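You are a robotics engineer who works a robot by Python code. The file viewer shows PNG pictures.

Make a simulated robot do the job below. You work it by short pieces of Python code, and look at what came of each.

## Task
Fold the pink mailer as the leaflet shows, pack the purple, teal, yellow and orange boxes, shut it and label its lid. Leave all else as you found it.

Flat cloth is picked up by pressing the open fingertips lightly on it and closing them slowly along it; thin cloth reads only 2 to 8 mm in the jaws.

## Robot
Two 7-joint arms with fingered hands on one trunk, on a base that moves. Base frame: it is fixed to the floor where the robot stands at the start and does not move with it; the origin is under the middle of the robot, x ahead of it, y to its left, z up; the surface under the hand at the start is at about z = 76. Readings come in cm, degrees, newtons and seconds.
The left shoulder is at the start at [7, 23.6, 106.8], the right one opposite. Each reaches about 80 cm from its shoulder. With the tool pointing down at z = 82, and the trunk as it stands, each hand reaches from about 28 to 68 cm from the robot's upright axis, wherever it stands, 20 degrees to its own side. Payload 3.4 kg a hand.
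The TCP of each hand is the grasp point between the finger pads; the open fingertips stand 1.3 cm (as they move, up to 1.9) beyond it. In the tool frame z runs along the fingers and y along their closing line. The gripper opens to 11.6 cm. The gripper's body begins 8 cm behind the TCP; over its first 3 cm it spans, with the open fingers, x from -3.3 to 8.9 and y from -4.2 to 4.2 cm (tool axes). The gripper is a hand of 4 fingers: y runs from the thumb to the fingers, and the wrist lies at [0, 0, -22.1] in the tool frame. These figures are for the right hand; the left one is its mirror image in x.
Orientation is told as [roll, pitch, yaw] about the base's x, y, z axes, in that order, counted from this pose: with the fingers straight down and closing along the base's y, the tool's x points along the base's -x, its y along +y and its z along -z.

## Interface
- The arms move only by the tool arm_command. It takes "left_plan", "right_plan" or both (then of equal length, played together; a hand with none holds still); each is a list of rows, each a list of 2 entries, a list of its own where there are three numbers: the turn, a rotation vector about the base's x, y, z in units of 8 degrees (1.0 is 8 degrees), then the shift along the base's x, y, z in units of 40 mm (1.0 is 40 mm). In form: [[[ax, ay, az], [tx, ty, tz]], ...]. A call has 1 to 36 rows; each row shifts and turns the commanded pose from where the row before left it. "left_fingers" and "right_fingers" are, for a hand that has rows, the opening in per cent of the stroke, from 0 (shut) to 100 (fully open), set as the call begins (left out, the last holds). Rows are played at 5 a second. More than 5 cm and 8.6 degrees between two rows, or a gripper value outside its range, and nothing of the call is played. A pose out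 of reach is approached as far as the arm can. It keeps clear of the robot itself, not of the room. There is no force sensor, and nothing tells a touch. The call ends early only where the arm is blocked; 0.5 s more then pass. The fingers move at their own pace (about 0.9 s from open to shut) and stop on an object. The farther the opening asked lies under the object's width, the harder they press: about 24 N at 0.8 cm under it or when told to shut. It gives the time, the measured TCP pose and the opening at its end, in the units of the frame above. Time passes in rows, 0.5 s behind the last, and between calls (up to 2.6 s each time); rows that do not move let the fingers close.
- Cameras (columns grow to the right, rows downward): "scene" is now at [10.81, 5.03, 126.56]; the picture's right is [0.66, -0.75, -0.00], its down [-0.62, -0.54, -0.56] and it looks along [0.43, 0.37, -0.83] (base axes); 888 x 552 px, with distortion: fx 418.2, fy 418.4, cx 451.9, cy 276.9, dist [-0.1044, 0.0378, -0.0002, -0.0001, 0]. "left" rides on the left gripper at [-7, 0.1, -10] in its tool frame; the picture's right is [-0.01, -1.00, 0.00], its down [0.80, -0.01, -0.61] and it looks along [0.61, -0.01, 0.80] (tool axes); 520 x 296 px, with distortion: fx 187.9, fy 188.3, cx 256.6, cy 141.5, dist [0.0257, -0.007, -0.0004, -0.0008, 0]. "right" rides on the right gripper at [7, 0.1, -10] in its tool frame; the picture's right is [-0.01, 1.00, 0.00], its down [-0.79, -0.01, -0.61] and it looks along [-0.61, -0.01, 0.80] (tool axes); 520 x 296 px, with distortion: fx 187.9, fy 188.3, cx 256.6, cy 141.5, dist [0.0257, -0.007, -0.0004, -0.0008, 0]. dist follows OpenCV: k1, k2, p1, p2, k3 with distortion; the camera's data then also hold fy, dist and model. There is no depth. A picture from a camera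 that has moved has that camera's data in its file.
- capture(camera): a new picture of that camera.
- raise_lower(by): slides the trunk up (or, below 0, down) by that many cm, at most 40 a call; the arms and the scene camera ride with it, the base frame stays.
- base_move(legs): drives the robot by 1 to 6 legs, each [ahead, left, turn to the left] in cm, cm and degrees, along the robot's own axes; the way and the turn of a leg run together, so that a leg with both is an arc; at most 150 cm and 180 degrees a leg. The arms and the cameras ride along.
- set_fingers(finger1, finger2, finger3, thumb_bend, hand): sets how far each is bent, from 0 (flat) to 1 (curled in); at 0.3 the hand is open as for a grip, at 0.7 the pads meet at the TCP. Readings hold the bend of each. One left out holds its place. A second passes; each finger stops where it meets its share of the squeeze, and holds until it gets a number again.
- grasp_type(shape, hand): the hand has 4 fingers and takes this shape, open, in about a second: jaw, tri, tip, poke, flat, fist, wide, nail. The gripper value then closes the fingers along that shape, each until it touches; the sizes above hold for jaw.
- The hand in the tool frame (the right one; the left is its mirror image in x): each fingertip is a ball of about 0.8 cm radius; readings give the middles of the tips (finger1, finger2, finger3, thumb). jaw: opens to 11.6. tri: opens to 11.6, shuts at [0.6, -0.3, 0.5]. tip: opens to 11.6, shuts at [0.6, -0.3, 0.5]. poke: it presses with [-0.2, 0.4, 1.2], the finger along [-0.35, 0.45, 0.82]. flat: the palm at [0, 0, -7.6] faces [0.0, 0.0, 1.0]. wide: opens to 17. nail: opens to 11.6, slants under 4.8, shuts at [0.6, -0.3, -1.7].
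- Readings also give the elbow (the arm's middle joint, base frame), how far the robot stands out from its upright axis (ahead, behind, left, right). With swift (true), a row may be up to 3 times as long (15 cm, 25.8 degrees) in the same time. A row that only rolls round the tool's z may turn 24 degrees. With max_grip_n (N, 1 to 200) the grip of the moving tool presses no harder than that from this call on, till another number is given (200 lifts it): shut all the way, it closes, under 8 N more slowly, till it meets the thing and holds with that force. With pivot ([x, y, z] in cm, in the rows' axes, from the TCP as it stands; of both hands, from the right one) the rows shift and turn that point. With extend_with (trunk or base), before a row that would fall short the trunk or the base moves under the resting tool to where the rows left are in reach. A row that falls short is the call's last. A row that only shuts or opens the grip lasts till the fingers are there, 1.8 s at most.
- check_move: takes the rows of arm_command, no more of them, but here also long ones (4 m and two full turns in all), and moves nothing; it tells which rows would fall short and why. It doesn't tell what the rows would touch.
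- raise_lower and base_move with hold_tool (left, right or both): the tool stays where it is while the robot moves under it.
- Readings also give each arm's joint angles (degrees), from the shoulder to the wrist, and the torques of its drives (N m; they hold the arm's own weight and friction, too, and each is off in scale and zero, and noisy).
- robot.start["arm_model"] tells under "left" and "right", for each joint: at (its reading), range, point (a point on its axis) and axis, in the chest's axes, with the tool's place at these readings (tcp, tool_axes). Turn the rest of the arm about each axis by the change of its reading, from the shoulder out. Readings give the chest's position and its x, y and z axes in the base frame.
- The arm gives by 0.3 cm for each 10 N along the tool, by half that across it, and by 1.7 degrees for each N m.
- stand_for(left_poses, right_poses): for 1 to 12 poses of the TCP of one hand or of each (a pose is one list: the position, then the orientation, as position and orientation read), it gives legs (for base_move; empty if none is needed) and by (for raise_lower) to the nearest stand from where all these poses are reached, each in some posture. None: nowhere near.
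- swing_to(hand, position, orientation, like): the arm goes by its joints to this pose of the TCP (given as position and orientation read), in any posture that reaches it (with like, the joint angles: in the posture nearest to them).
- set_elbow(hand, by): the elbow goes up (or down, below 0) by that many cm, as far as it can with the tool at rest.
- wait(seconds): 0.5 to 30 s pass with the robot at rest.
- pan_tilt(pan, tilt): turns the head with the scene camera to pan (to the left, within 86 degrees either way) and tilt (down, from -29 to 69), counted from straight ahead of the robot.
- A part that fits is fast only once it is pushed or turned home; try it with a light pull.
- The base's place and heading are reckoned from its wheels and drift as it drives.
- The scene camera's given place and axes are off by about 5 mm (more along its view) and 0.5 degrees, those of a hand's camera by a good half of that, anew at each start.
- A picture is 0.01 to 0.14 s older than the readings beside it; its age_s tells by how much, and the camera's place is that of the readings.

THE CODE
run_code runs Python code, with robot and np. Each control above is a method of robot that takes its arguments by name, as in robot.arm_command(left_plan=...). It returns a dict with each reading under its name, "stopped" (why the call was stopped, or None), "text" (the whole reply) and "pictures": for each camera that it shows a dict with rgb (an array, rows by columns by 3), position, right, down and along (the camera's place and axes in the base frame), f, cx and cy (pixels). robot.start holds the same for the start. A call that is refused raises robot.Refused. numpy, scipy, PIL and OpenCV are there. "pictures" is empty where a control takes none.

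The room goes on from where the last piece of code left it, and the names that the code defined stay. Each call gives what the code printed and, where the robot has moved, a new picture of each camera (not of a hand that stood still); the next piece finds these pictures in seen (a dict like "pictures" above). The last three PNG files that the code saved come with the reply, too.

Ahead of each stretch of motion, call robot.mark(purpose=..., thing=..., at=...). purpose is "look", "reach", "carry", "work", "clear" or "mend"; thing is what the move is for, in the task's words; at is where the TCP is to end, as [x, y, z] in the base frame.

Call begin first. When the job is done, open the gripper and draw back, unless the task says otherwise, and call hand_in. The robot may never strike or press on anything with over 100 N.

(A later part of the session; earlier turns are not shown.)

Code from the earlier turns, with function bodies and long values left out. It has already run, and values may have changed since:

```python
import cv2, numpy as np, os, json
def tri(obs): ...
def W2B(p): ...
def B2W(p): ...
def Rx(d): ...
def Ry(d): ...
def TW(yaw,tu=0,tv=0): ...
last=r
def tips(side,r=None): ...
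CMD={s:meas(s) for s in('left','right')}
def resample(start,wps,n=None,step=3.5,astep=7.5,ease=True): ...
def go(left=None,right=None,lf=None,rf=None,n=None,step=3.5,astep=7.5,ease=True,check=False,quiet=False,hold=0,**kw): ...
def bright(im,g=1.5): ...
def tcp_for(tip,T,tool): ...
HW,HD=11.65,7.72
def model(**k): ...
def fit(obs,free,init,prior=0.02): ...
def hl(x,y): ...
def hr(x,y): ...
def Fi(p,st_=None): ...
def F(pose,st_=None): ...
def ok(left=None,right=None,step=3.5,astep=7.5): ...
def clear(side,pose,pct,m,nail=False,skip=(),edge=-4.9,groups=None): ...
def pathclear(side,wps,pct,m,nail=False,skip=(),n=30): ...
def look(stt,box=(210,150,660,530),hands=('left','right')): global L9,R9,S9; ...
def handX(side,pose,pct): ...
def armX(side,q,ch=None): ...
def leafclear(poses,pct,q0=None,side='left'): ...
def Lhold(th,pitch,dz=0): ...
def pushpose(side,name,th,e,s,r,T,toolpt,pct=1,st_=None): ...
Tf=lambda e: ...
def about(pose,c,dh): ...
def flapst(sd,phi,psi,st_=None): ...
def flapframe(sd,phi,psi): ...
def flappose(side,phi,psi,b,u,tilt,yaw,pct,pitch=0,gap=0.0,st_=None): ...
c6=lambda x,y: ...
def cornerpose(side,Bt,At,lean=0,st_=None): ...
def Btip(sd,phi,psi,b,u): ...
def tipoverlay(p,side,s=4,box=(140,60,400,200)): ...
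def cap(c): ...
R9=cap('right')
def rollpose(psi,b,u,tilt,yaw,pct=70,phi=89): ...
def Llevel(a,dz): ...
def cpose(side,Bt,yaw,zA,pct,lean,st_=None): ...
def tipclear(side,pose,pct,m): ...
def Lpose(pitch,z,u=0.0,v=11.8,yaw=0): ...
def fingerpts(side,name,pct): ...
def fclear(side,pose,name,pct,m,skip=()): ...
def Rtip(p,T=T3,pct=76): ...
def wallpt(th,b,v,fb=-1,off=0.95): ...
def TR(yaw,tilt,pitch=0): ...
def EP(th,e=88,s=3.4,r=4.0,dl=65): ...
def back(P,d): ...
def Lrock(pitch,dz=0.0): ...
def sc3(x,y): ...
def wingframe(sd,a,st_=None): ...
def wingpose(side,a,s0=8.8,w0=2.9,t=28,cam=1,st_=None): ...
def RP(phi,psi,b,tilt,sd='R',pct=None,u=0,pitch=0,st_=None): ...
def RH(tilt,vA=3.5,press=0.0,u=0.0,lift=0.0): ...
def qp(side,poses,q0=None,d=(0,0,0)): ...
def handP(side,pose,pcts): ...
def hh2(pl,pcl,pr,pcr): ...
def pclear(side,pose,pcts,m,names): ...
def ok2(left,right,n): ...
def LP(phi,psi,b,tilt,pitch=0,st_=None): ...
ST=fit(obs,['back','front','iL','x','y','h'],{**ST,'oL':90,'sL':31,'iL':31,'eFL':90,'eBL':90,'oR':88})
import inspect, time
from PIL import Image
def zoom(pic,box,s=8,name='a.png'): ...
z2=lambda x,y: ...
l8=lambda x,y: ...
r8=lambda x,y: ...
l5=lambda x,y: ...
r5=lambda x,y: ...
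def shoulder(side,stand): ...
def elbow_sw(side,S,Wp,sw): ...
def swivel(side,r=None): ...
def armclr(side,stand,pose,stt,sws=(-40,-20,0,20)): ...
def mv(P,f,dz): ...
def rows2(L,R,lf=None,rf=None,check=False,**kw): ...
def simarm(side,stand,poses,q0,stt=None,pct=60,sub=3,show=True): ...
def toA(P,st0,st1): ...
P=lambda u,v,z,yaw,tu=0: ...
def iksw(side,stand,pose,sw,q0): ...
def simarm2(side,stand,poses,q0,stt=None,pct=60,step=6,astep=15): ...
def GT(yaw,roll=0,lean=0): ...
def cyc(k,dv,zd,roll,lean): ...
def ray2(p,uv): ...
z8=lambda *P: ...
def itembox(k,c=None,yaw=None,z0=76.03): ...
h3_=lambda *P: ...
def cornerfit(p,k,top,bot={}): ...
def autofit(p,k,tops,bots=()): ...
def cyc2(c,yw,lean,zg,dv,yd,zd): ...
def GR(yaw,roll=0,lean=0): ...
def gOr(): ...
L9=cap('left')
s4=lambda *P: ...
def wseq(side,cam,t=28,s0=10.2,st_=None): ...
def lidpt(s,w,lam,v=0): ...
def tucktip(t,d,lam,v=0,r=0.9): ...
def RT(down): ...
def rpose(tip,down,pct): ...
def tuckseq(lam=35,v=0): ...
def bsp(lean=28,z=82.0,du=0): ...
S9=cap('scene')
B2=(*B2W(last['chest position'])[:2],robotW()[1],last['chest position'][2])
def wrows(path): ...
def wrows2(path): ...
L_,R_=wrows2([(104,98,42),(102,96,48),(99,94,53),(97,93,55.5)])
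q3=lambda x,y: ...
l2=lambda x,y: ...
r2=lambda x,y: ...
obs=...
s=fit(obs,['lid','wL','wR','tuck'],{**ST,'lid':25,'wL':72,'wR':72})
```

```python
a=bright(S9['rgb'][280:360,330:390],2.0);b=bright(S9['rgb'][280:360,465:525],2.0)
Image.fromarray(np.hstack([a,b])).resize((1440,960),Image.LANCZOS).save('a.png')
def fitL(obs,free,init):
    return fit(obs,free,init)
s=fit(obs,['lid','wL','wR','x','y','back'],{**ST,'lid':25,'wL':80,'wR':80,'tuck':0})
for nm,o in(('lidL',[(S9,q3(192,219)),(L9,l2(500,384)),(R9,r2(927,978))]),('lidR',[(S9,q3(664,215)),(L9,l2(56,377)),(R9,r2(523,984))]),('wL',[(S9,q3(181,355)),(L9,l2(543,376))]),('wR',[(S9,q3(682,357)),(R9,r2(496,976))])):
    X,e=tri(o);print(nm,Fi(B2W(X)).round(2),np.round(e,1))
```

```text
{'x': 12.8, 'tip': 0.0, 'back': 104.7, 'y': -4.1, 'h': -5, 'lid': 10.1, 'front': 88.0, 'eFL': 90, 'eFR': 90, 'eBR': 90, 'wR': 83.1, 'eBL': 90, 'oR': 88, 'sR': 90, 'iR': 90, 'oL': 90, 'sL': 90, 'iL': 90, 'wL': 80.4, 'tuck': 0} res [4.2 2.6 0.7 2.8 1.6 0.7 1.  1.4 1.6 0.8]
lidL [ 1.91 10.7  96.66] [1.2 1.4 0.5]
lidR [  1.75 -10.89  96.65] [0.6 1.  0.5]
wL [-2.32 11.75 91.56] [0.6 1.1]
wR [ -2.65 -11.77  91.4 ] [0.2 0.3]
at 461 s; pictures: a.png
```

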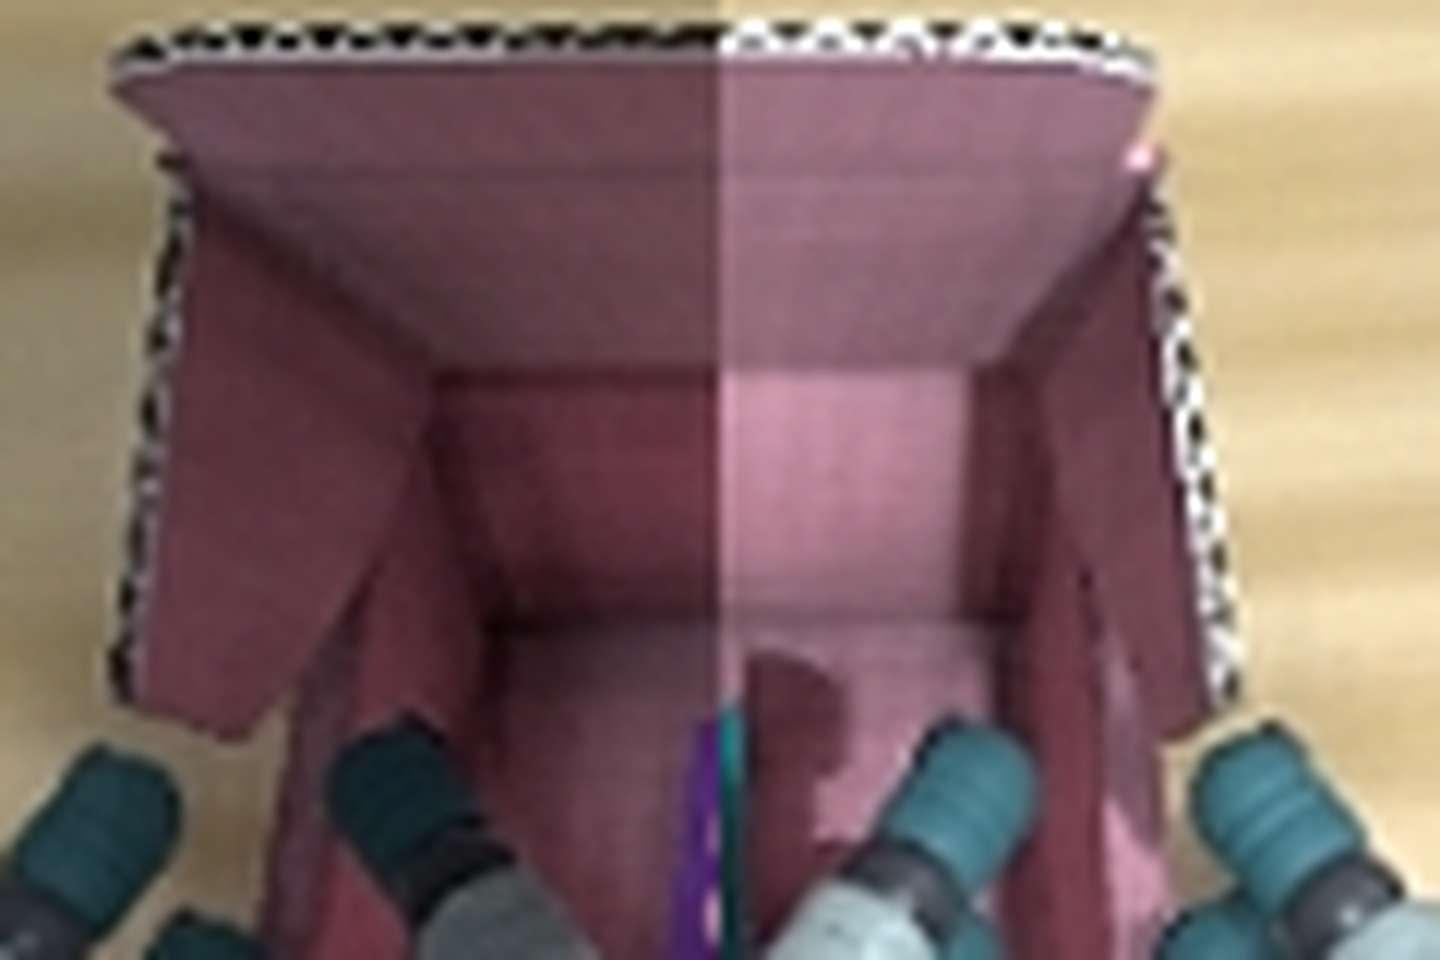

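```python
ST.update(x=10.8,y=-3.85,lid=23,wL=81,wR=81,tuck=0)
LL=14.8
def lidpt(s,w,lam,v=0):
    l=np.radians(lam);o=np.array([7.62,v,83.2])
    return o+s*np.array([-np.cos(l),0,np.sin(l)])+w*np.array([-np.sin(l),0,-np.cos(l)])
def tucktip(t,d,lam,v=0,r=0.9):
    a=np.radians(t);return lidpt(LL+d*np.cos(a)+r*np.sin(a),d*np.sin(a)-r*np.cos(a),lam,v)
YR=90
def RT(down): return Ry(-(90-down))@TW(YR)
def rpose(tip,down,pct,which=-1):
    "which -1: the lower/near tips sit at tip; +1: the upper/far tips; 0: the middle"
    T=RT(down);up=1 if RT(45)[0,1]>0 else -1
    return F((tcp_for(tip,T,[0,which*up*(0.8+5.8*pct/100),0.5]),T))
VB=0.5
def bsp(du=0,dz=0,lean=5):
    T=Rx(-lean)@TW(0);return F((tcp_for([HD+0.12+0.85+du,VB,81.6+dz],T,[1.9,0,0.5]),T))
S66=dict(ST)
seqL=[back(CMD['left'],3),F((np.array([-7,19,90.]),Rx(-5)@Ry(-58)@TW(195))),F((np.array([3,24,93.]),Rx(-8)@Ry(-20)@TW(245))),F((np.array([14,17,93.]),Rx(-10)@TW(305))),bsp(3,7,8),bsp(1.3,0),bsp()]
simarm('left',B2,[CMD['left']]+seqL,last['left_joint angles'],pct=30,sub=5)
print(pathclear('left',seqL,25,model(**ST),n=80))
for YR in(90,-90):
    sg=YR/90;pin=lambda t,lam,dn:rpose(tucktip(t,4.0,lam,VB,0),dn,0,0)
    seqR=[back(CMD['right'],3),F((np.array([-9,-14,92.]),Ry(-65)@TW(15*sg))),F((np.array([-7,-8,102.]),Ry(-38)@TW(60*sg))),back(pin(0,66,62),5),pin(0,66,62),pin(30,65,42),pin(60,64,15),pin(85,63,-8),pin(103,62,-22)]
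    print(YR);simarm('right',B2,[CMD['right']]+seqR,last['right_joint angles'],pct=30,sub=5)
    print([hh2(bsp(),30,p,30) for p in seqR])
```

```text
[ 9.  7. 87.] q [  46.   37. -119.  109.  -49.  -99.   37.] err 0.0 d 38 sw -12 leaf 19.6 lid 17.0 hand 0.8
[ 6.  7. 87.] q [  44.   37. -121.  112.  -52. -104.   36.] err 0.0 d 37 sw -19 leaf 19.9 lid 19.5 hand 0.9
[ 5. 16. 90.] q [  59.   77. -121.  142.  -32.  -69.   39.] err 0.0 d 24 sw 8 leaf 14.9 lid 20.8 hand 5.2
[16. 20. 93.] q [ 82.  75. -99. 117.  70. -57.  25.] err 0.0 d 35 sw 6 leaf 7.7 lid 15.5 hand 7.3
[26. 12. 93.] q [ 82.  35. -91.  63.  96. -77.  62.] err 0.0 d 52 sw 2 leaf 13.7 lid 16.9 hand 8.3
[24. -4. 89.] q [ 79.   9. -95.  49.  93. -73. 130.] err 0.0 d 55 sw 1 leaf 21.7 lid 7.7 hand 5.0
[23. -4. 82.] q [ 73.   5. -98.  44.  89. -67. 130.] err 0.0 d 56 sw 2 leaf 21.8 lid 2.2 hand 1.5
[21. -4. 82.] q [ 73.   9. -99.  51.  88. -67. 134.] err 0.0 d 55 sw 3 leaf 20.8 lid 2.0 hand 0.2
{'tip+': (0.2, 'back'), 'mid+': (0.1, 'back'), 'prox+': (1.1, 'lid'), 'tip-': (0.2, 'back'), 'mid-': (0.1, 'back'), 'prox-': (1.4, 'lid'), 'cam': (1.3, 'lid')}
90
[  7. -14.  87.] q [  41.   26. -113.  103.  -49.  -97.   27.] err 0.0 d 41 sw -25 leaf 42.7 lid 17.0 hand 0.9
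[  4. -14.  87.] q [  39.   26. -115.  106.  -52. -101.   25.] err 0.0 d 40 sw -31 leaf 42.9 lid 19.9 hand 1.1
[  1. -17.  92.] q [  49.   40. -114.  136.  -31. -102.   -2.] err 0.0 d 27 sw -29 leaf 47.2 lid 22.5 hand 4.7
[  3. -11. 102.] q [  71.   27.  -85.  137.   38. -109.  -52.] err 0.0 d 26 sw -15 leaf 43.1 lid 20.2 hand 2.4
[  8.  -3. 105.] q [  81.    9.  -80.  111.   56. -104.  -87.] err 0.0 d 38 sw -12 leaf 35.0 lid 18.4 hand 2.6
[ 11.  -3. 101.] q [ 78.  10. -85. 106.  51. -97. -90.] err 0.0 d 39 sw -12 leaf 33.9 lid 14.6 hand 1.7
[ 9. -3. 99.] q [  78.    9.  -98.  117.   29. -101.  -75.] err 0.0 d 35 sw -6 leaf 34.6 lid 15.0 hand -0.8
[ 8. -3. 97.] q [  75.   -1. -120.  112.    0. -112.  -60.] err 0.0 d 37 sw 1 leaf 34.5 lid 14.1 hand 1.6
[ 8. -3. 95.] q [  56.   -1. -125.   94.  -37. -115.  -66.] err 0.0 d 44 sw -10 leaf 33.5 lid 14.9 hand 3.2
[ 8. -3. 93.] q [  49.   -5. -127.   75.  -50. -115.  -61.] err 0.0 d 49 sw -9 leaf 32.5 lid 14.0 hand 3.6
Traceback (most recent call last):
  File "code243", line 25, in <module>
    print([hh2(bsp(),30,p,30) for p in seqR])
           ~~~^^^^^^^^^^^^^^^
  File "code171", line 5, in hh2
    X,a=handP('left',pl,pcl);Y,b=handP('right',pr,pcr);return round(float((np.linalg.norm(X[:,None]-Y[None],axis=2)-a[:,None]-b[None]).min()),1)
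        ~~~~~^^^^^^^^^^^^^^^
  File "code171", line 2, in handP
    A=np.vstack([fingerpts(side,n,p) for n,p in zip(('fB','rB','rA','fA'),pcts)]+[handpts(side,50)[g] for g in('body','wrist','cam')])
                                                ~~~^^^^^^^^^^^^^^^^^^^^^^^^^^^^
TypeError: 'int' object is not iterable
at 461 s; pictures: none, as the robot has not moved
```

```python
def hharm(pl,pcl,ql,pr,pcr):
    X,a=handX('left',pl,pcl);Xa,aa=armX('left',ql);Y,b=handX('right',pr,pcr);X=np.r_[X,Xa];a=np.r_[a,aa-1]
    return round(float((np.linalg.norm(X[:,None]-Y[None],axis=2)-a[:,None]-b[None]).min()),1)
seqL=[back(CMD['left'],3),F((np.array([-5,19,90.]),Rx(-5)@Ry(-50)@TW(195))),F((np.array([4,24,93.]),Rx(-8)@Ry(-18)@TW(240))),F((np.array([15,18,93.]),Rx(-10)@TW(300))),F((np.array([15.5,7,91.]),Rx(-10)@TW(340))),bsp(2.5,4,6),bsp(1.3,0)]
rl,ql=simarm2('left',B2,[CMD['left']]+seqL+[bsp()],last['left_joint angles']);print(rl,ql[-1].round(),pathclear('left',seqL,25,model(**ST),n=80),leafclear(resample(CMD['left'],seqL,25),25))
for YR in(90,-90):
    sg=YR/90;pin=lambda t,lam,dn:rpose(tucktip(t,4.0,lam,VB,0),dn,0,0)
    seqR=[back(CMD['right'],3),F((np.array([-10,-14,92.]),Ry(-62)@TW(15*sg))),F((np.array([-8,-9,102.]),Ry(-38)@TW(55*sg))),F((np.array([-4.5,-2,106.]),Ry(-30)@TW(82*sg))),back(pin(0,66,62),4)]
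    fold=[pin(0,66,62),pin(30,65,42),pin(60,64,15),pin(85,63,-8),pin(103,62,-22)]
    hook=[back(fold[-1],4),rpose(tucktip(52,4.9,64,VB,3)+[-3,0,0],30,40),rpose(tucktip(52,4.9,64,VB),65,40),rpose(tucktip(70,4.9,48,VB),60,40),rpose(tucktip(105,4.9,38,VB),55,40),rpose(tucktip(105,4.3,20,VB),38,34)]
    rr,qr=simarm2('right',B2,[CMD['right']]+seqR+fold+hook,last['right_joint angles']);print(YR,rr,pathclear('right',seqR,25,model(**ST),n=60))
    print([hharm(bsp(),25,ql[-1],p,30) for p in seqR+fold+hook],ok(right=seqR+fold+hook,step=6,astep=12))
```

```text
{'err': 0.0, 'leaf': 11.6, 'lid': 2.0, 'marg': 2.1, 'dq': 24.3, 'q2': 78.7, 'q4': 47.0} [ 73.   9. -98.  51.  87. -67. 134.] {'tip+': (1.2, 'wL'), 'mid+': (1.4, 'front'), 'tip-': (0.5, 'oL'), 'mid-': (0.7, 'oL')} (7.3, 0.0)
90 {'err': 0.6, 'leaf': 35.7, 'lid': 12.3, 'marg': 0.0, 'dq': 22.6, 'q2': 39.7, 'q4': 75.0} {'mid+': (1.0, 'front'), 'prox+': (1.2, 'front'), 'tip-': (0.7, 'oR'), 'mid-': (0.9, 'oR')}
right hand would fall short: row 5, 6, 7 (row 5: joint 4 at its end (1 is at the shoulder); short by 3.1 cm and 12.0 degrees; another posture of the arm reaches the last pose; with extend_with the robot looks for a place from which the rows are in reach)
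[12.9, 17.3, 12.7, 5.1, 1.6, 0.4, 3.2, 6.1, 6.6, 5.7, 9.7, 3.9, 0.6, 5.4, 6.4, 9.4] False
-90 {'err': 0.0, 'leaf': 35.9, 'lid': 12.3, 'marg': 0.0, 'dq': 27.3, 'q2': 40.0, 'q4': 74.8} {'mid+': (1.0, 'front'), 'prox+': (1.2, 'front'), 'tip-': (0.7, 'oR'), 'mid-': (0.9, 'oR')}
[12.9, 17.5, 12.6, 4.9, 1.6, -0.0, 3.2, 6.1, 6.6, 5.7, 9.7, 3.9, 0.1, 5.0, 6.4, 9.4] True
at 461 s; pictures: scene
```

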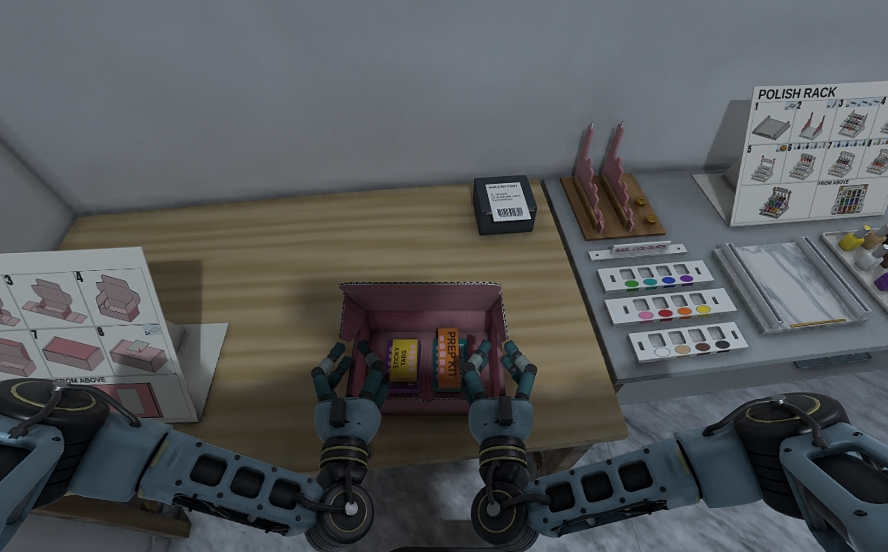

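```python
YR=-90;VR=-1.8
pin=lambda t,lam,dn:rpose(tucktip(t,4.0,lam,VR,0),dn,0,0)
seqL=[back(CMD['left'],3),F((np.array([-5,19,90.]),Rx(-5)@Ry(-50)@TW(195))),F((np.array([4,24,93.]),Rx(-8)@Ry(-18)@TW(240))),F((np.array([15,18,93.]),Rx(-10)@TW(300))),F((np.array([15.5,7,91.]),Rx(-10)@TW(340))),bsp(2.5,4,8),bsp(1.0,0,8)]
seqR=[back(CMD['right'],3),F((np.array([-10,-14,92.]),Ry(-62)@TW(-15))),F((np.array([-8,-10,101.]),Ry(-42)@TW(-55))),F((np.array([-5,-4,105.]),Ry(-35)@TW(-82))),back(pin(0,66,56),4.5)]
rl,ql=simarm2('left',B2,[CMD['left']]+seqL+[bsp(0,0,8)],last['left_joint angles']);print(rl)
print(pathclear('left',seqL[1:],45,model(**ST),n=80),pathclear('left',seqL[:1],45,model(**ST)),pathclear('right',seqR,28,model(**ST),n=60))
print([hharm(bsp(0,0,8),45,ql[-1],p,28) for p in seqR+[pin(0,66,56),pin(30,65,40)]])
n=max(resample(CMD['left'],seqL,None,4,8),resample(CMD['right'],seqR,None,4,8));print(n,ok2(seqL,seqR,min(n,36)))
```

```text
{'err': 0.0, 'leaf': 11.6, 'lid': 2.0, 'marg': 2.1, 'dq': 24.2, 'q2': 78.7, 'q4': 48.1}
{'tip+': (-0.4, 'wL'), 'mid+': (0.0, 'wL'), 'tip-': (1.2, 'back'), 'mid-': (1.2, 'back')} {'mid+': (1.4, 'front'), 'prox+': (1.2, 'front'), 'tip-': (1.3, 'oL')} {'mid+': (1.1, 'front'), 'prox+': (1.2, 'front'), 'tip-': (0.8, 'oR'), 'mid-': (1.0, 'oR')}
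[12.8, 18.0, 14.0, 7.6, 4.6, 2.8, 5.1]
right hand would fall short: row 16 (row 16: joint 4 at its end (1 is at the shoulder); short by 0.8 cm and 3.0 degrees; another posture of the arm reaches the last pose; with extend_with the robot looks for a place from which the rows are in reach)
30 False
at 461 s; pictures: scene
```

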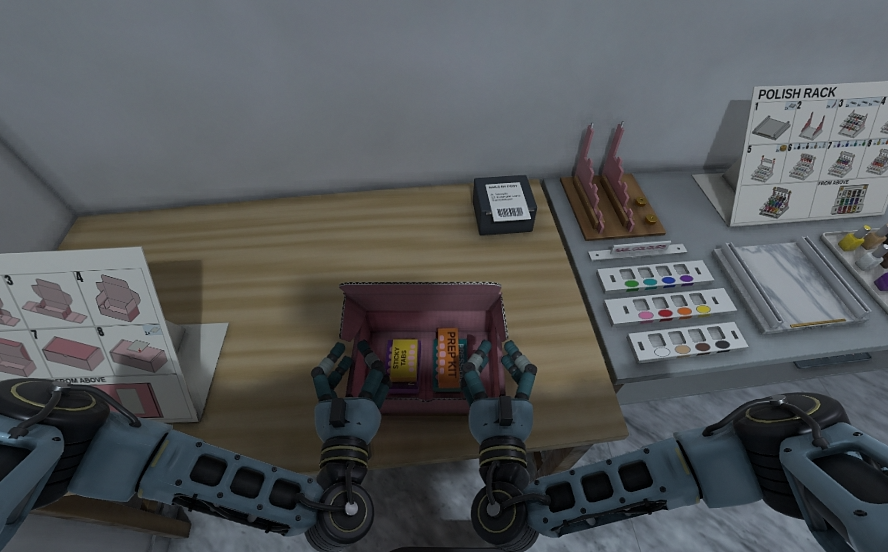

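```python
seqL=[back(CMD['left'],4),F((np.array([-7.5,16,89.]),Rx(-3)@Ry(-60)@TW(188))),F((np.array([-3,22,91.]),Rx(-6)@Ry(-38)@TW(208))),F((np.array([5,24,93.]),Rx(-8)@Ry(-15)@TW(243))),F((np.array([15,18,93.]),Rx(-10)@TW(300))),F((np.array([15.5,7,91.]),Rx(-10)@TW(340))),bsp(2.5,4,8),bsp(1.0,0,8)]
seqR=[back(CMD['right'],3),F((np.array([-9,-9.5,91.]),Ry(-62)@TW(-15))),F((np.array([-8.5,-5,99.]),Ry(-40)@TW(-55))),F((np.array([-5.5,-2.5,104.]),Ry(-34)@TW(-82))),back(pin(0,66,56),4.5)]
cl,cr=pathclear('left',seqL,45,model(**ST),n=90),pathclear('right',seqR,28,model(**ST),n=60);print(cl,cr)
rl,ql=simarm2('left',B2,[CMD['left']]+seqL,last['left_joint angles']);print(rl)
n=max(resample(CMD['left'],seqL,None,4,8),resample(CMD['right'],seqR,None,4,8))
PLs,PRs=resample(CMD['left'],seqL,n),resample(CMD['right'],seqR,n)
hhs=[]
for a,b in zip(PLs,PRs):
    X,ra=handX('left',a,45);Y,rb=handX('right',b,28);hhs.append((np.linalg.norm(X[:,None]-Y[None],axis=2)-ra[:,None]-rb[None]).min())
print(n,round(min(hhs),1))
if min(v[0] for v in list(cl.values())+list(cr.values()))>0.5 and min(hhs)>2 and ok2(seqL,seqR,n):
    robot.mark(purpose='reach',thing='tuck flap of the pink mailer',at=W2B(pin(0,66,56)[0]).tolist())
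    r=go(left=seqL,right=seqR,lf=45,rf=28,n=n)
    look(ST,box=(280,160,620,460))
```

```text
{'tip+': (1.1, 'back'), 'mid+': (1.1, 'back'), 'tip-': (1.2, 'back'), 'mid-': (1.2, 'back')} {'mid+': (1.1, 'front'), 'prox+': (1.2, 'front'), 'tip-': (0.8, 'oR'), 'mid-': (1.0, 'oR')}
{'err': 0.0, 'leaf': 11.2, 'lid': 2.5, 'marg': 1.8, 'dq': 27.0, 'q2': 82.5, 'q4': 47.6}
31 5.9
every row is in reach
left pos [22.21 -4.25 82.  ] err [-0.19  0.04 -0.1 ] aerr 0.3 open 5.09 bend [0.52, 0.52, 0.52, 0.53] 
   q [69.5, 9.2, -90.8, 49.5, 82.9, -68.6, 131.3] tq [16.34, -1.07, 3.99, 1.71, 0.08, 0.0, -0.09] elbow [  1.  18. 113.]
right pos [  7.7  -5.3 104.4] err [-0.13  0.09 -0.12] aerr 0.2 open 3.35 bend [0.59, 0.59, 0.59, 0.58] 
   q [71.1, 13.0, -76.1, 119.9, 42.4, -110.7, 89.8] tq [9.61, -1.03, 5.66, 1.92, -0.48, 0.06, -0.03] elbow [ -5. -33. 115.]
at 468 s; pictures: scene, right, left, a.png, b.png
```

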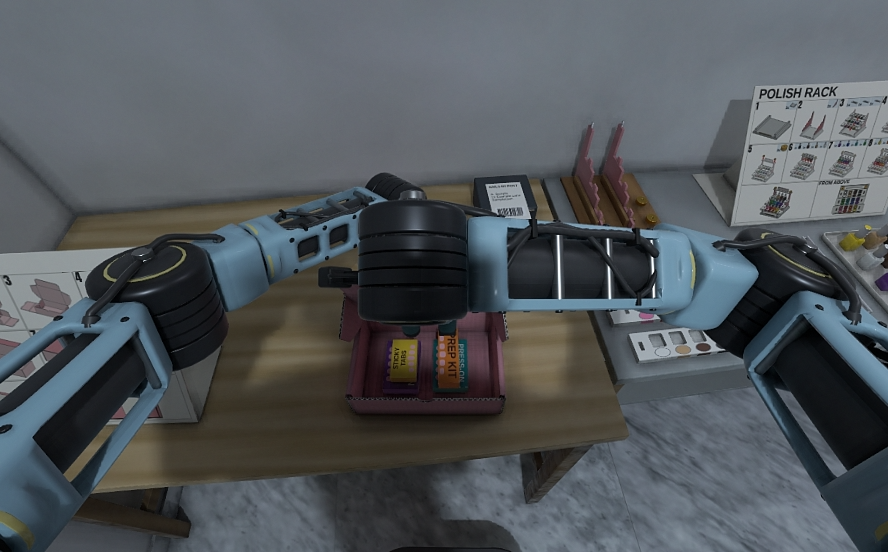

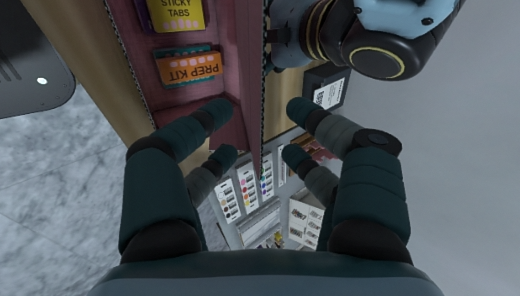

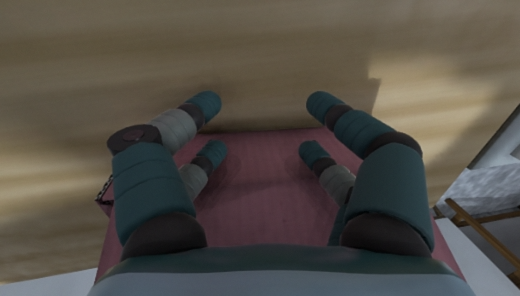

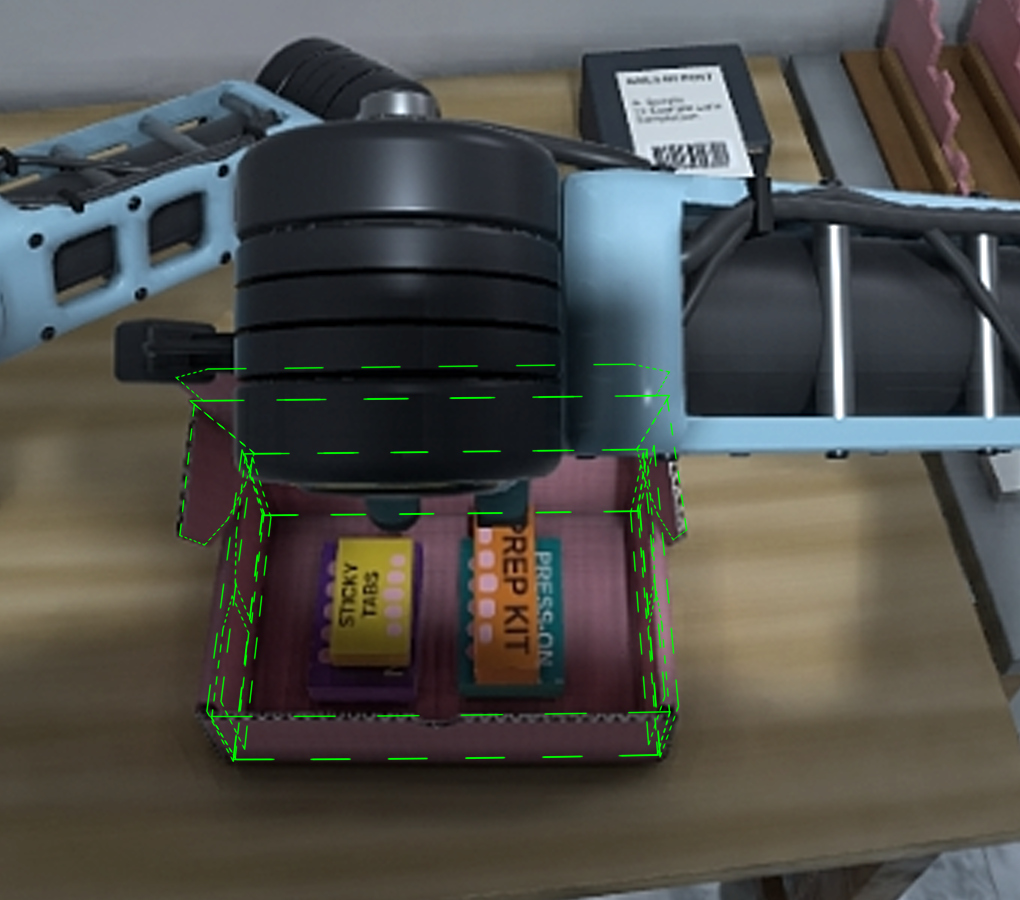

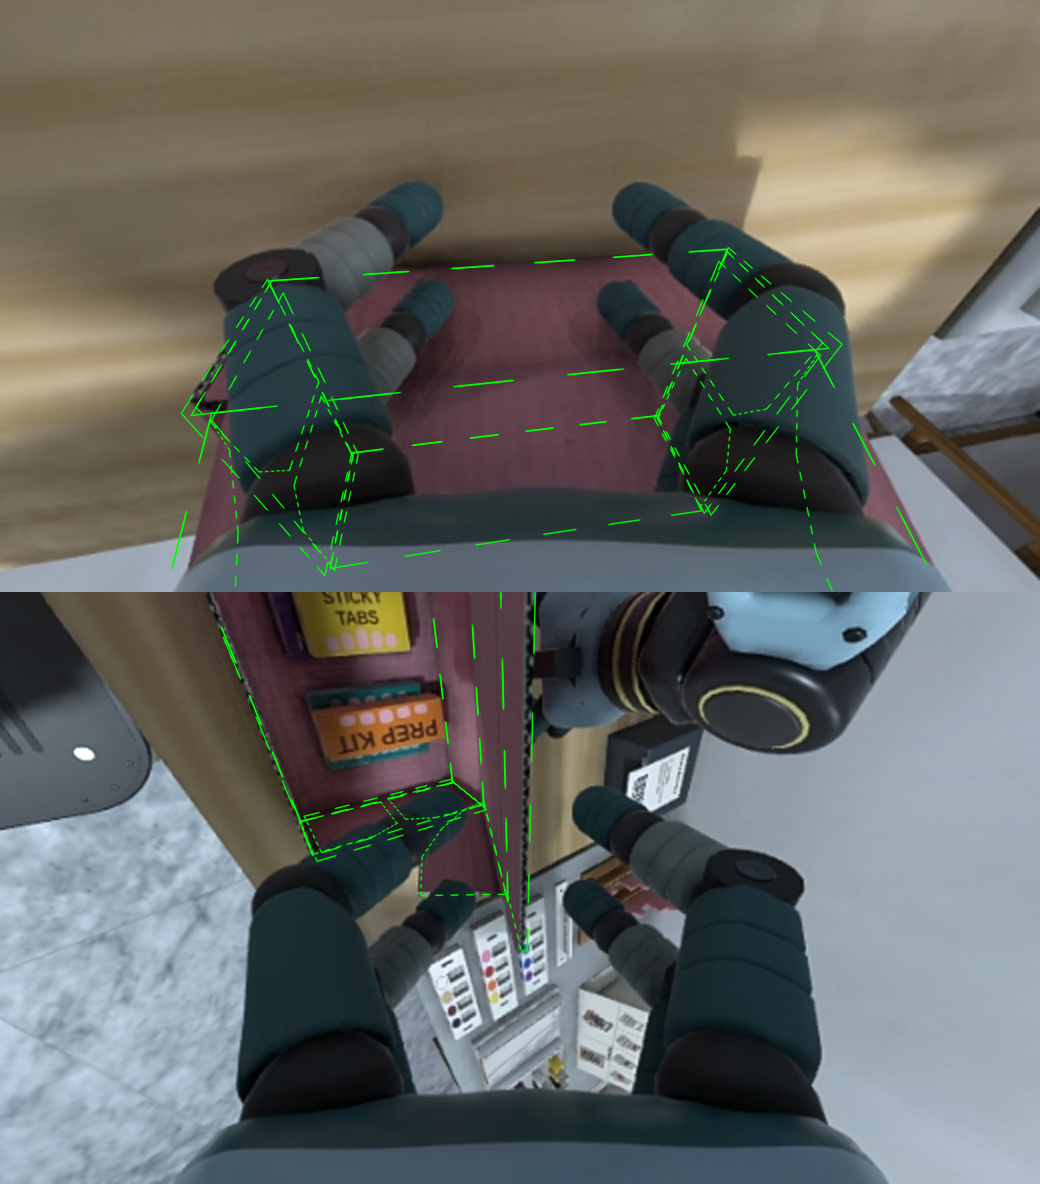

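```python
g=pin(0,66,56);bs=bsp(0.2,0,8)
if ok2([bs],[g],2):
    r=go(left=[bs],right=[g],n=2)
    r=go(right=[],n=3,rf=0,max_grip_n=12)
print(Fi(tips('left')).round(2),Fi(tips('right')).round(2))
fold=[pin(14,66,49),pin(30,65,40),pin(60,64,15),pin(85,63,-8),pin(104,62,-23)]
print(ok(right=fold,step=3,astep=7),simarm2('right',B2,[CMD['right']]+fold,last['right_joint angles'])[0])
look(ST,box=(280,160,620,460))
```

```text
every row is in reach
left pos [21.52 -4.27 82.14] err [-0.08 -0.05  0.04] aerr 0.3 open 5.09 bend [0.52, 0.52, 0.52, 0.53] 
   q [69.3, 10.8, -91.2, 53.0, 82.2, -68.4, 133.4] tq [16.65, -1.06, 3.93, 1.71, 0.04, 0.05, -0.06] elbow [  1.  19. 114.]
right pos [ 10.1   -5.54 100.91] err [-0.24  0.07  0.12] aerr 0.2 open 3.35 bend [0.59, 0.59, 0.59, 0.58] 
   q [71.8, 15.3, -82.2, 115.3, 40.5, -101.8, 89.6] tq [10.65, -1.94, 6.01, 1.15, -0.43, -0.04, 0.03] elbow [ -4. -35. 115.]
right pos [ 10.12  -5.55 100.89] err [-0.22  0.07  0.1 ] aerr 0.3 open 0.04 bend [0.7, 0.71, 0.71, 0.72] 
   q [71.8, 15.3, -82.2, 115.2, 40.5, -101.9, 89.6] tq [10.19, -1.8, 6.44, 1.19, -0.5, -0.02, 0.02] elbow [ -4. -35. 115.]
[[12.65  3.83 81.26]
 [ 8.76  3.84 81.18]
 [ 8.89 -2.93 82.07]
 [12.62 -3.   82.1 ]] [[  0.2    0.19 101.03]
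 [  0.28  -3.7  100.95]
 [ -0.78  -3.65 100.17]
 [ -0.89   0.06 100.07]]
True {'err': 0.0, 'leaf': 36.9, 'lid': 14.1, 'marg': 0.0, 'dq': 18.4, 'q2': 14.8, 'q4': 78.5}
at 472 s; pictures: scene, right, left, a.png, b.png
```

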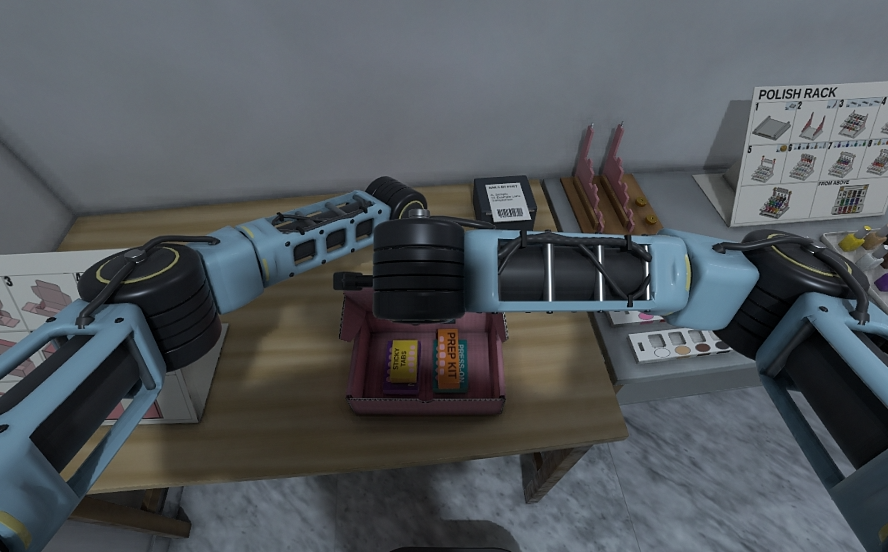

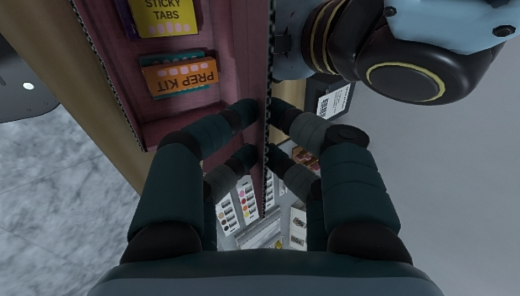

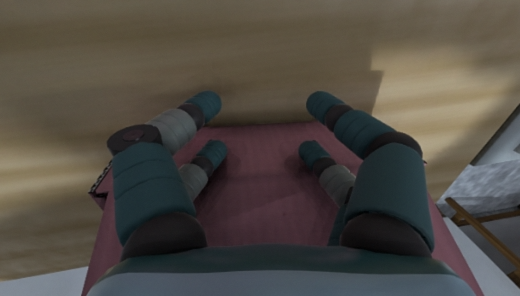

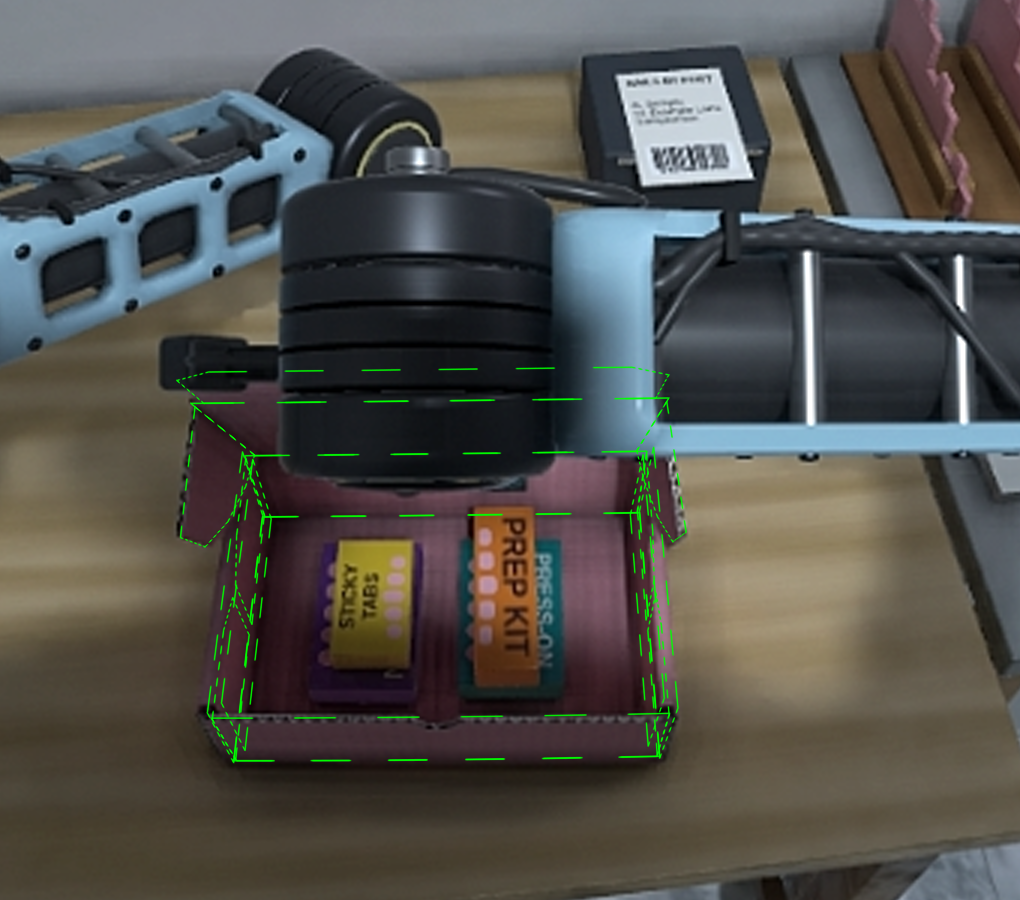

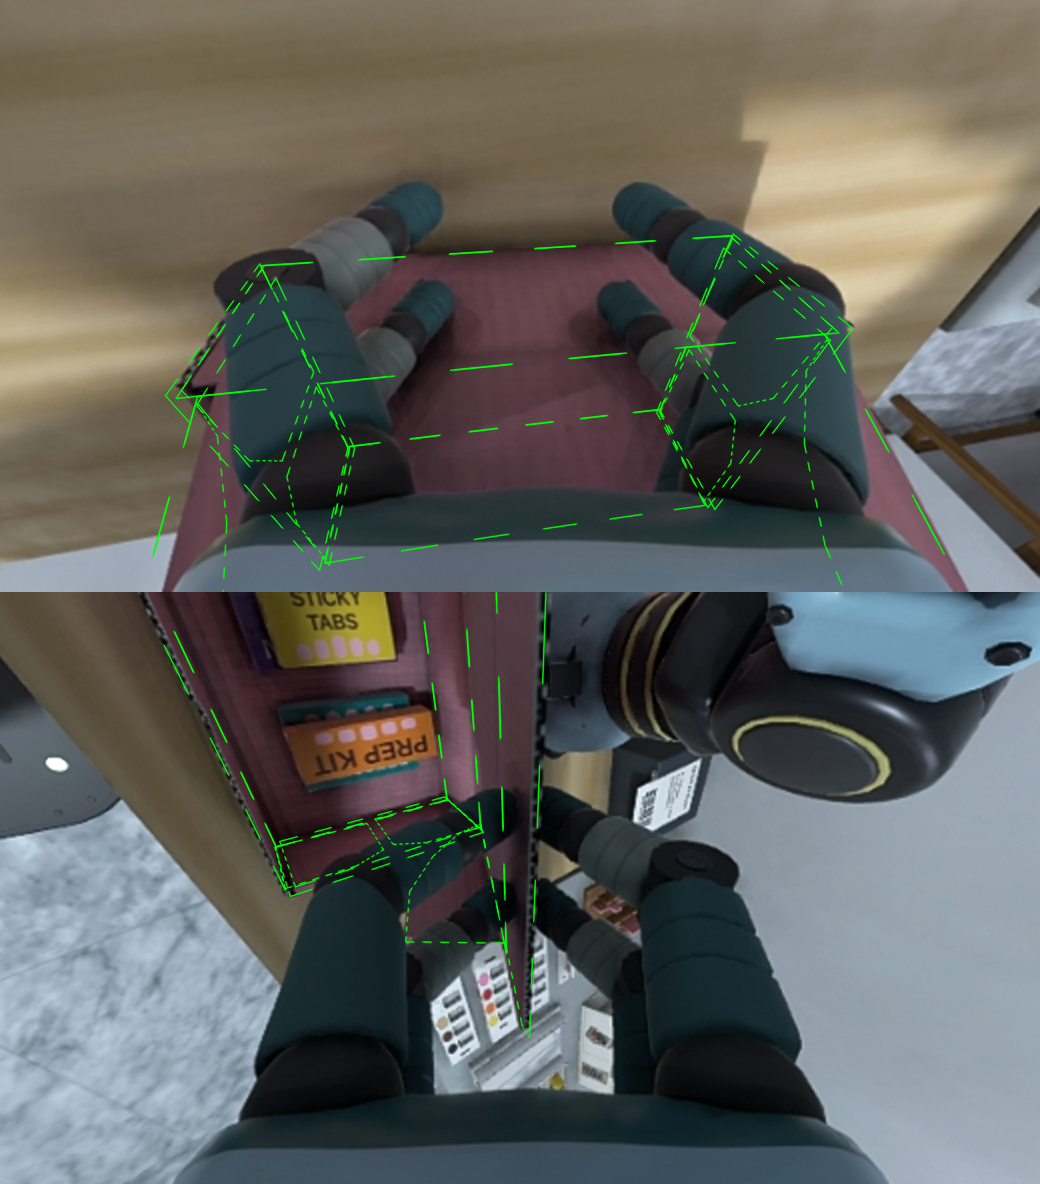

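```python
fold=[pin(14,65,48),pin(30,64,38),pin(45,63.5,26),pin(60,63,14),pin(73,62.5,2),pin(85,62,-9),pin(95,61.5,-17),pin(104,61,-24)]
robot.mark(purpose='work',thing='tuck flap of the pink mailer',at=W2B(fold[-1][0]).tolist())
r=go(right=fold[:4],step=3,astep=7.5)
ST.update(lid=26,tuck=60)
look(ST,box=(280,220,620,500))
```

```text
right pos [ 6.94 -5.48 97.03] err [-0.14 -0.15  0.31] aerr 0.4 open 0.13 bend [0.7, 0.7, 0.71, 0.74] 
   q [69.6, 6.4, -118.4, 117.3, -10.2, -113.7, 114.4] tq [6.27, -1.91, 3.15, 1.3, 0.6, 0.8, 0.04] elbow [ -5. -31. 112.]
at 473 s; pictures: scene, right, a.png, b.png
```

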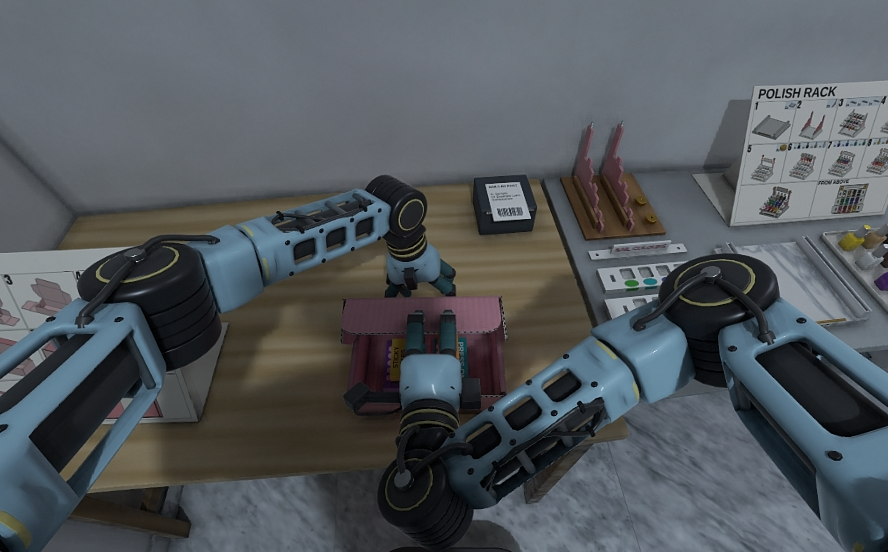

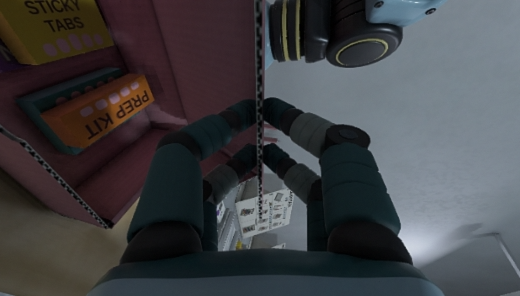

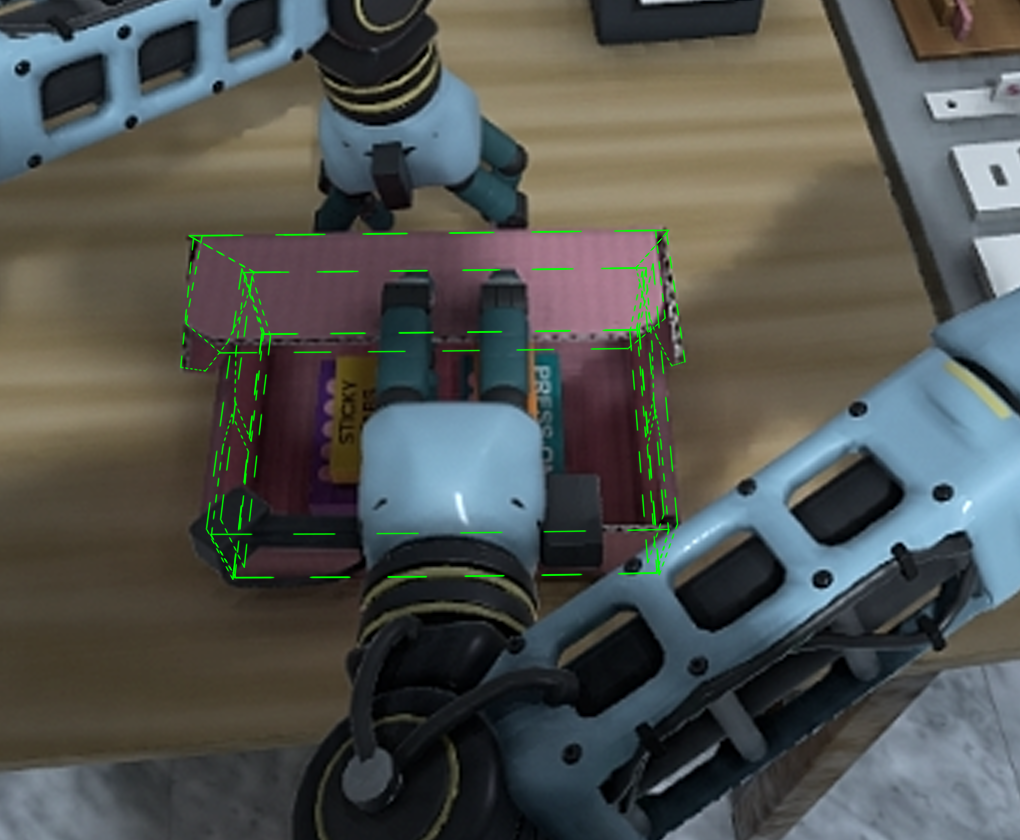

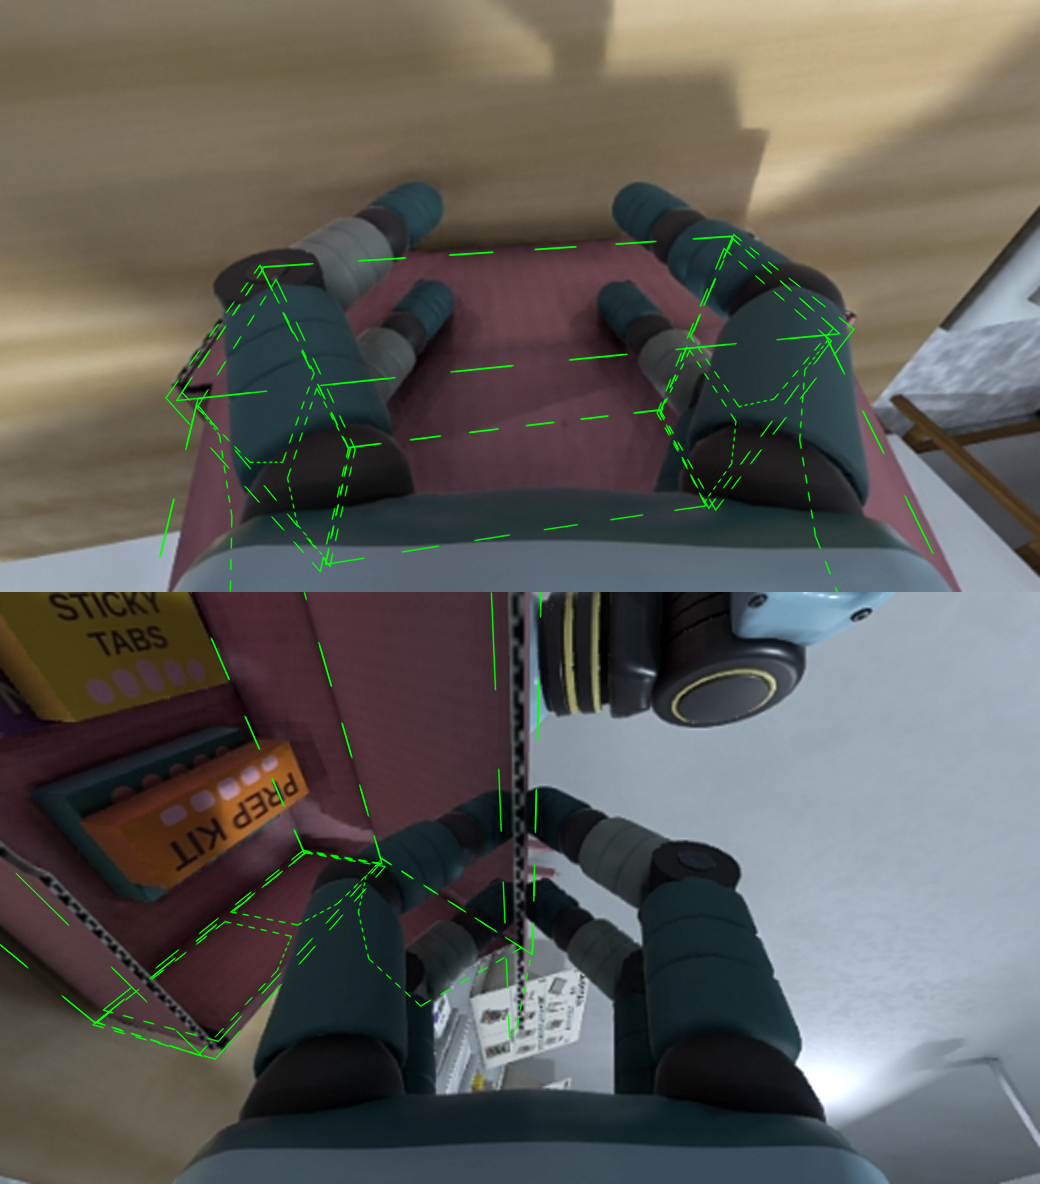

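```python
ST.update(x=10.95)
for t,lam,dn in((92,62,-26),(98,63,-31),(103,64,-35),(105,64,-38)):
    p=pin(t,lam,dn);c=clear('right',p,0,model(**{**ST,'lid':89-lam,'tuck':t}),skip=('tuck',))
    seq=[pin(66,63,1),pin(80,63,-13),p]
    print(t,lam,dn,{k:v for k,v in c.items() if v[0]<2.5},ok(right=seq,step=3,astep=7),simarm2('right',B2,[CMD['right']]+seq,last['right_joint angles'])[1][-1].round())
```

```text
92 62 -26 {} True [  47.    1. -125.   77.  -59. -115.  118.]
98 63 -31 {} True [  45.   -1. -125.   70.  -63. -115.  120.]
103 64 -35 {'body': (1.3, 'front'), 'wrist': (0.9, 'table')} True [  43.   -3. -124.   63.  -65. -115.  123.]
105 64 -38 {'body': (0.5, 'front'), 'wrist': (-0.4, 'table')} True [  42.   -4. -123.   57.  -68. -115.  125.]
at 473 s; pictures: scene
```

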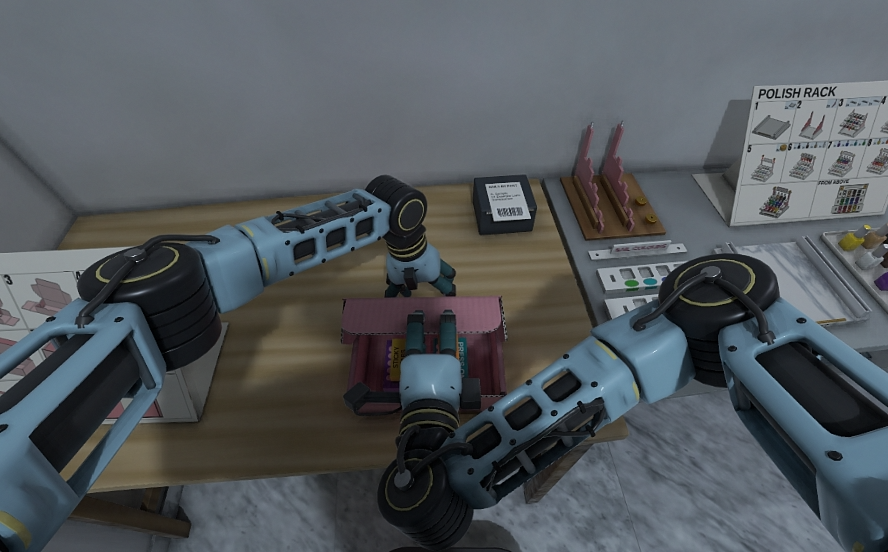

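```python
seq=[pin(68,63,1),pin(82,63,-14),pin(98,62.5,-31.5)]
if ok(right=seq,step=3,astep=7): r=go(right=seq,step=3,astep=7.5)
ST.update(lid=26,tuck=96)
look(ST,box=(280,220,620,500))
```

```text
right pos [ 7.74 -5.25 93.94] err [-0.16  0.14  0.2 ] aerr 0.4 open 0.14 bend [0.7, 0.7, 0.71, 0.74] 
   q [45.1, -0.9, -124.8, 70.2, -63.4, -116.1, 120.3] tq [6.19, -3.06, 2.84, 1.23, 0.2, -0.01, -0.07] elbow [-11. -27. 102.]
at 475 s; pictures: scene, right, a.png, b.png
```

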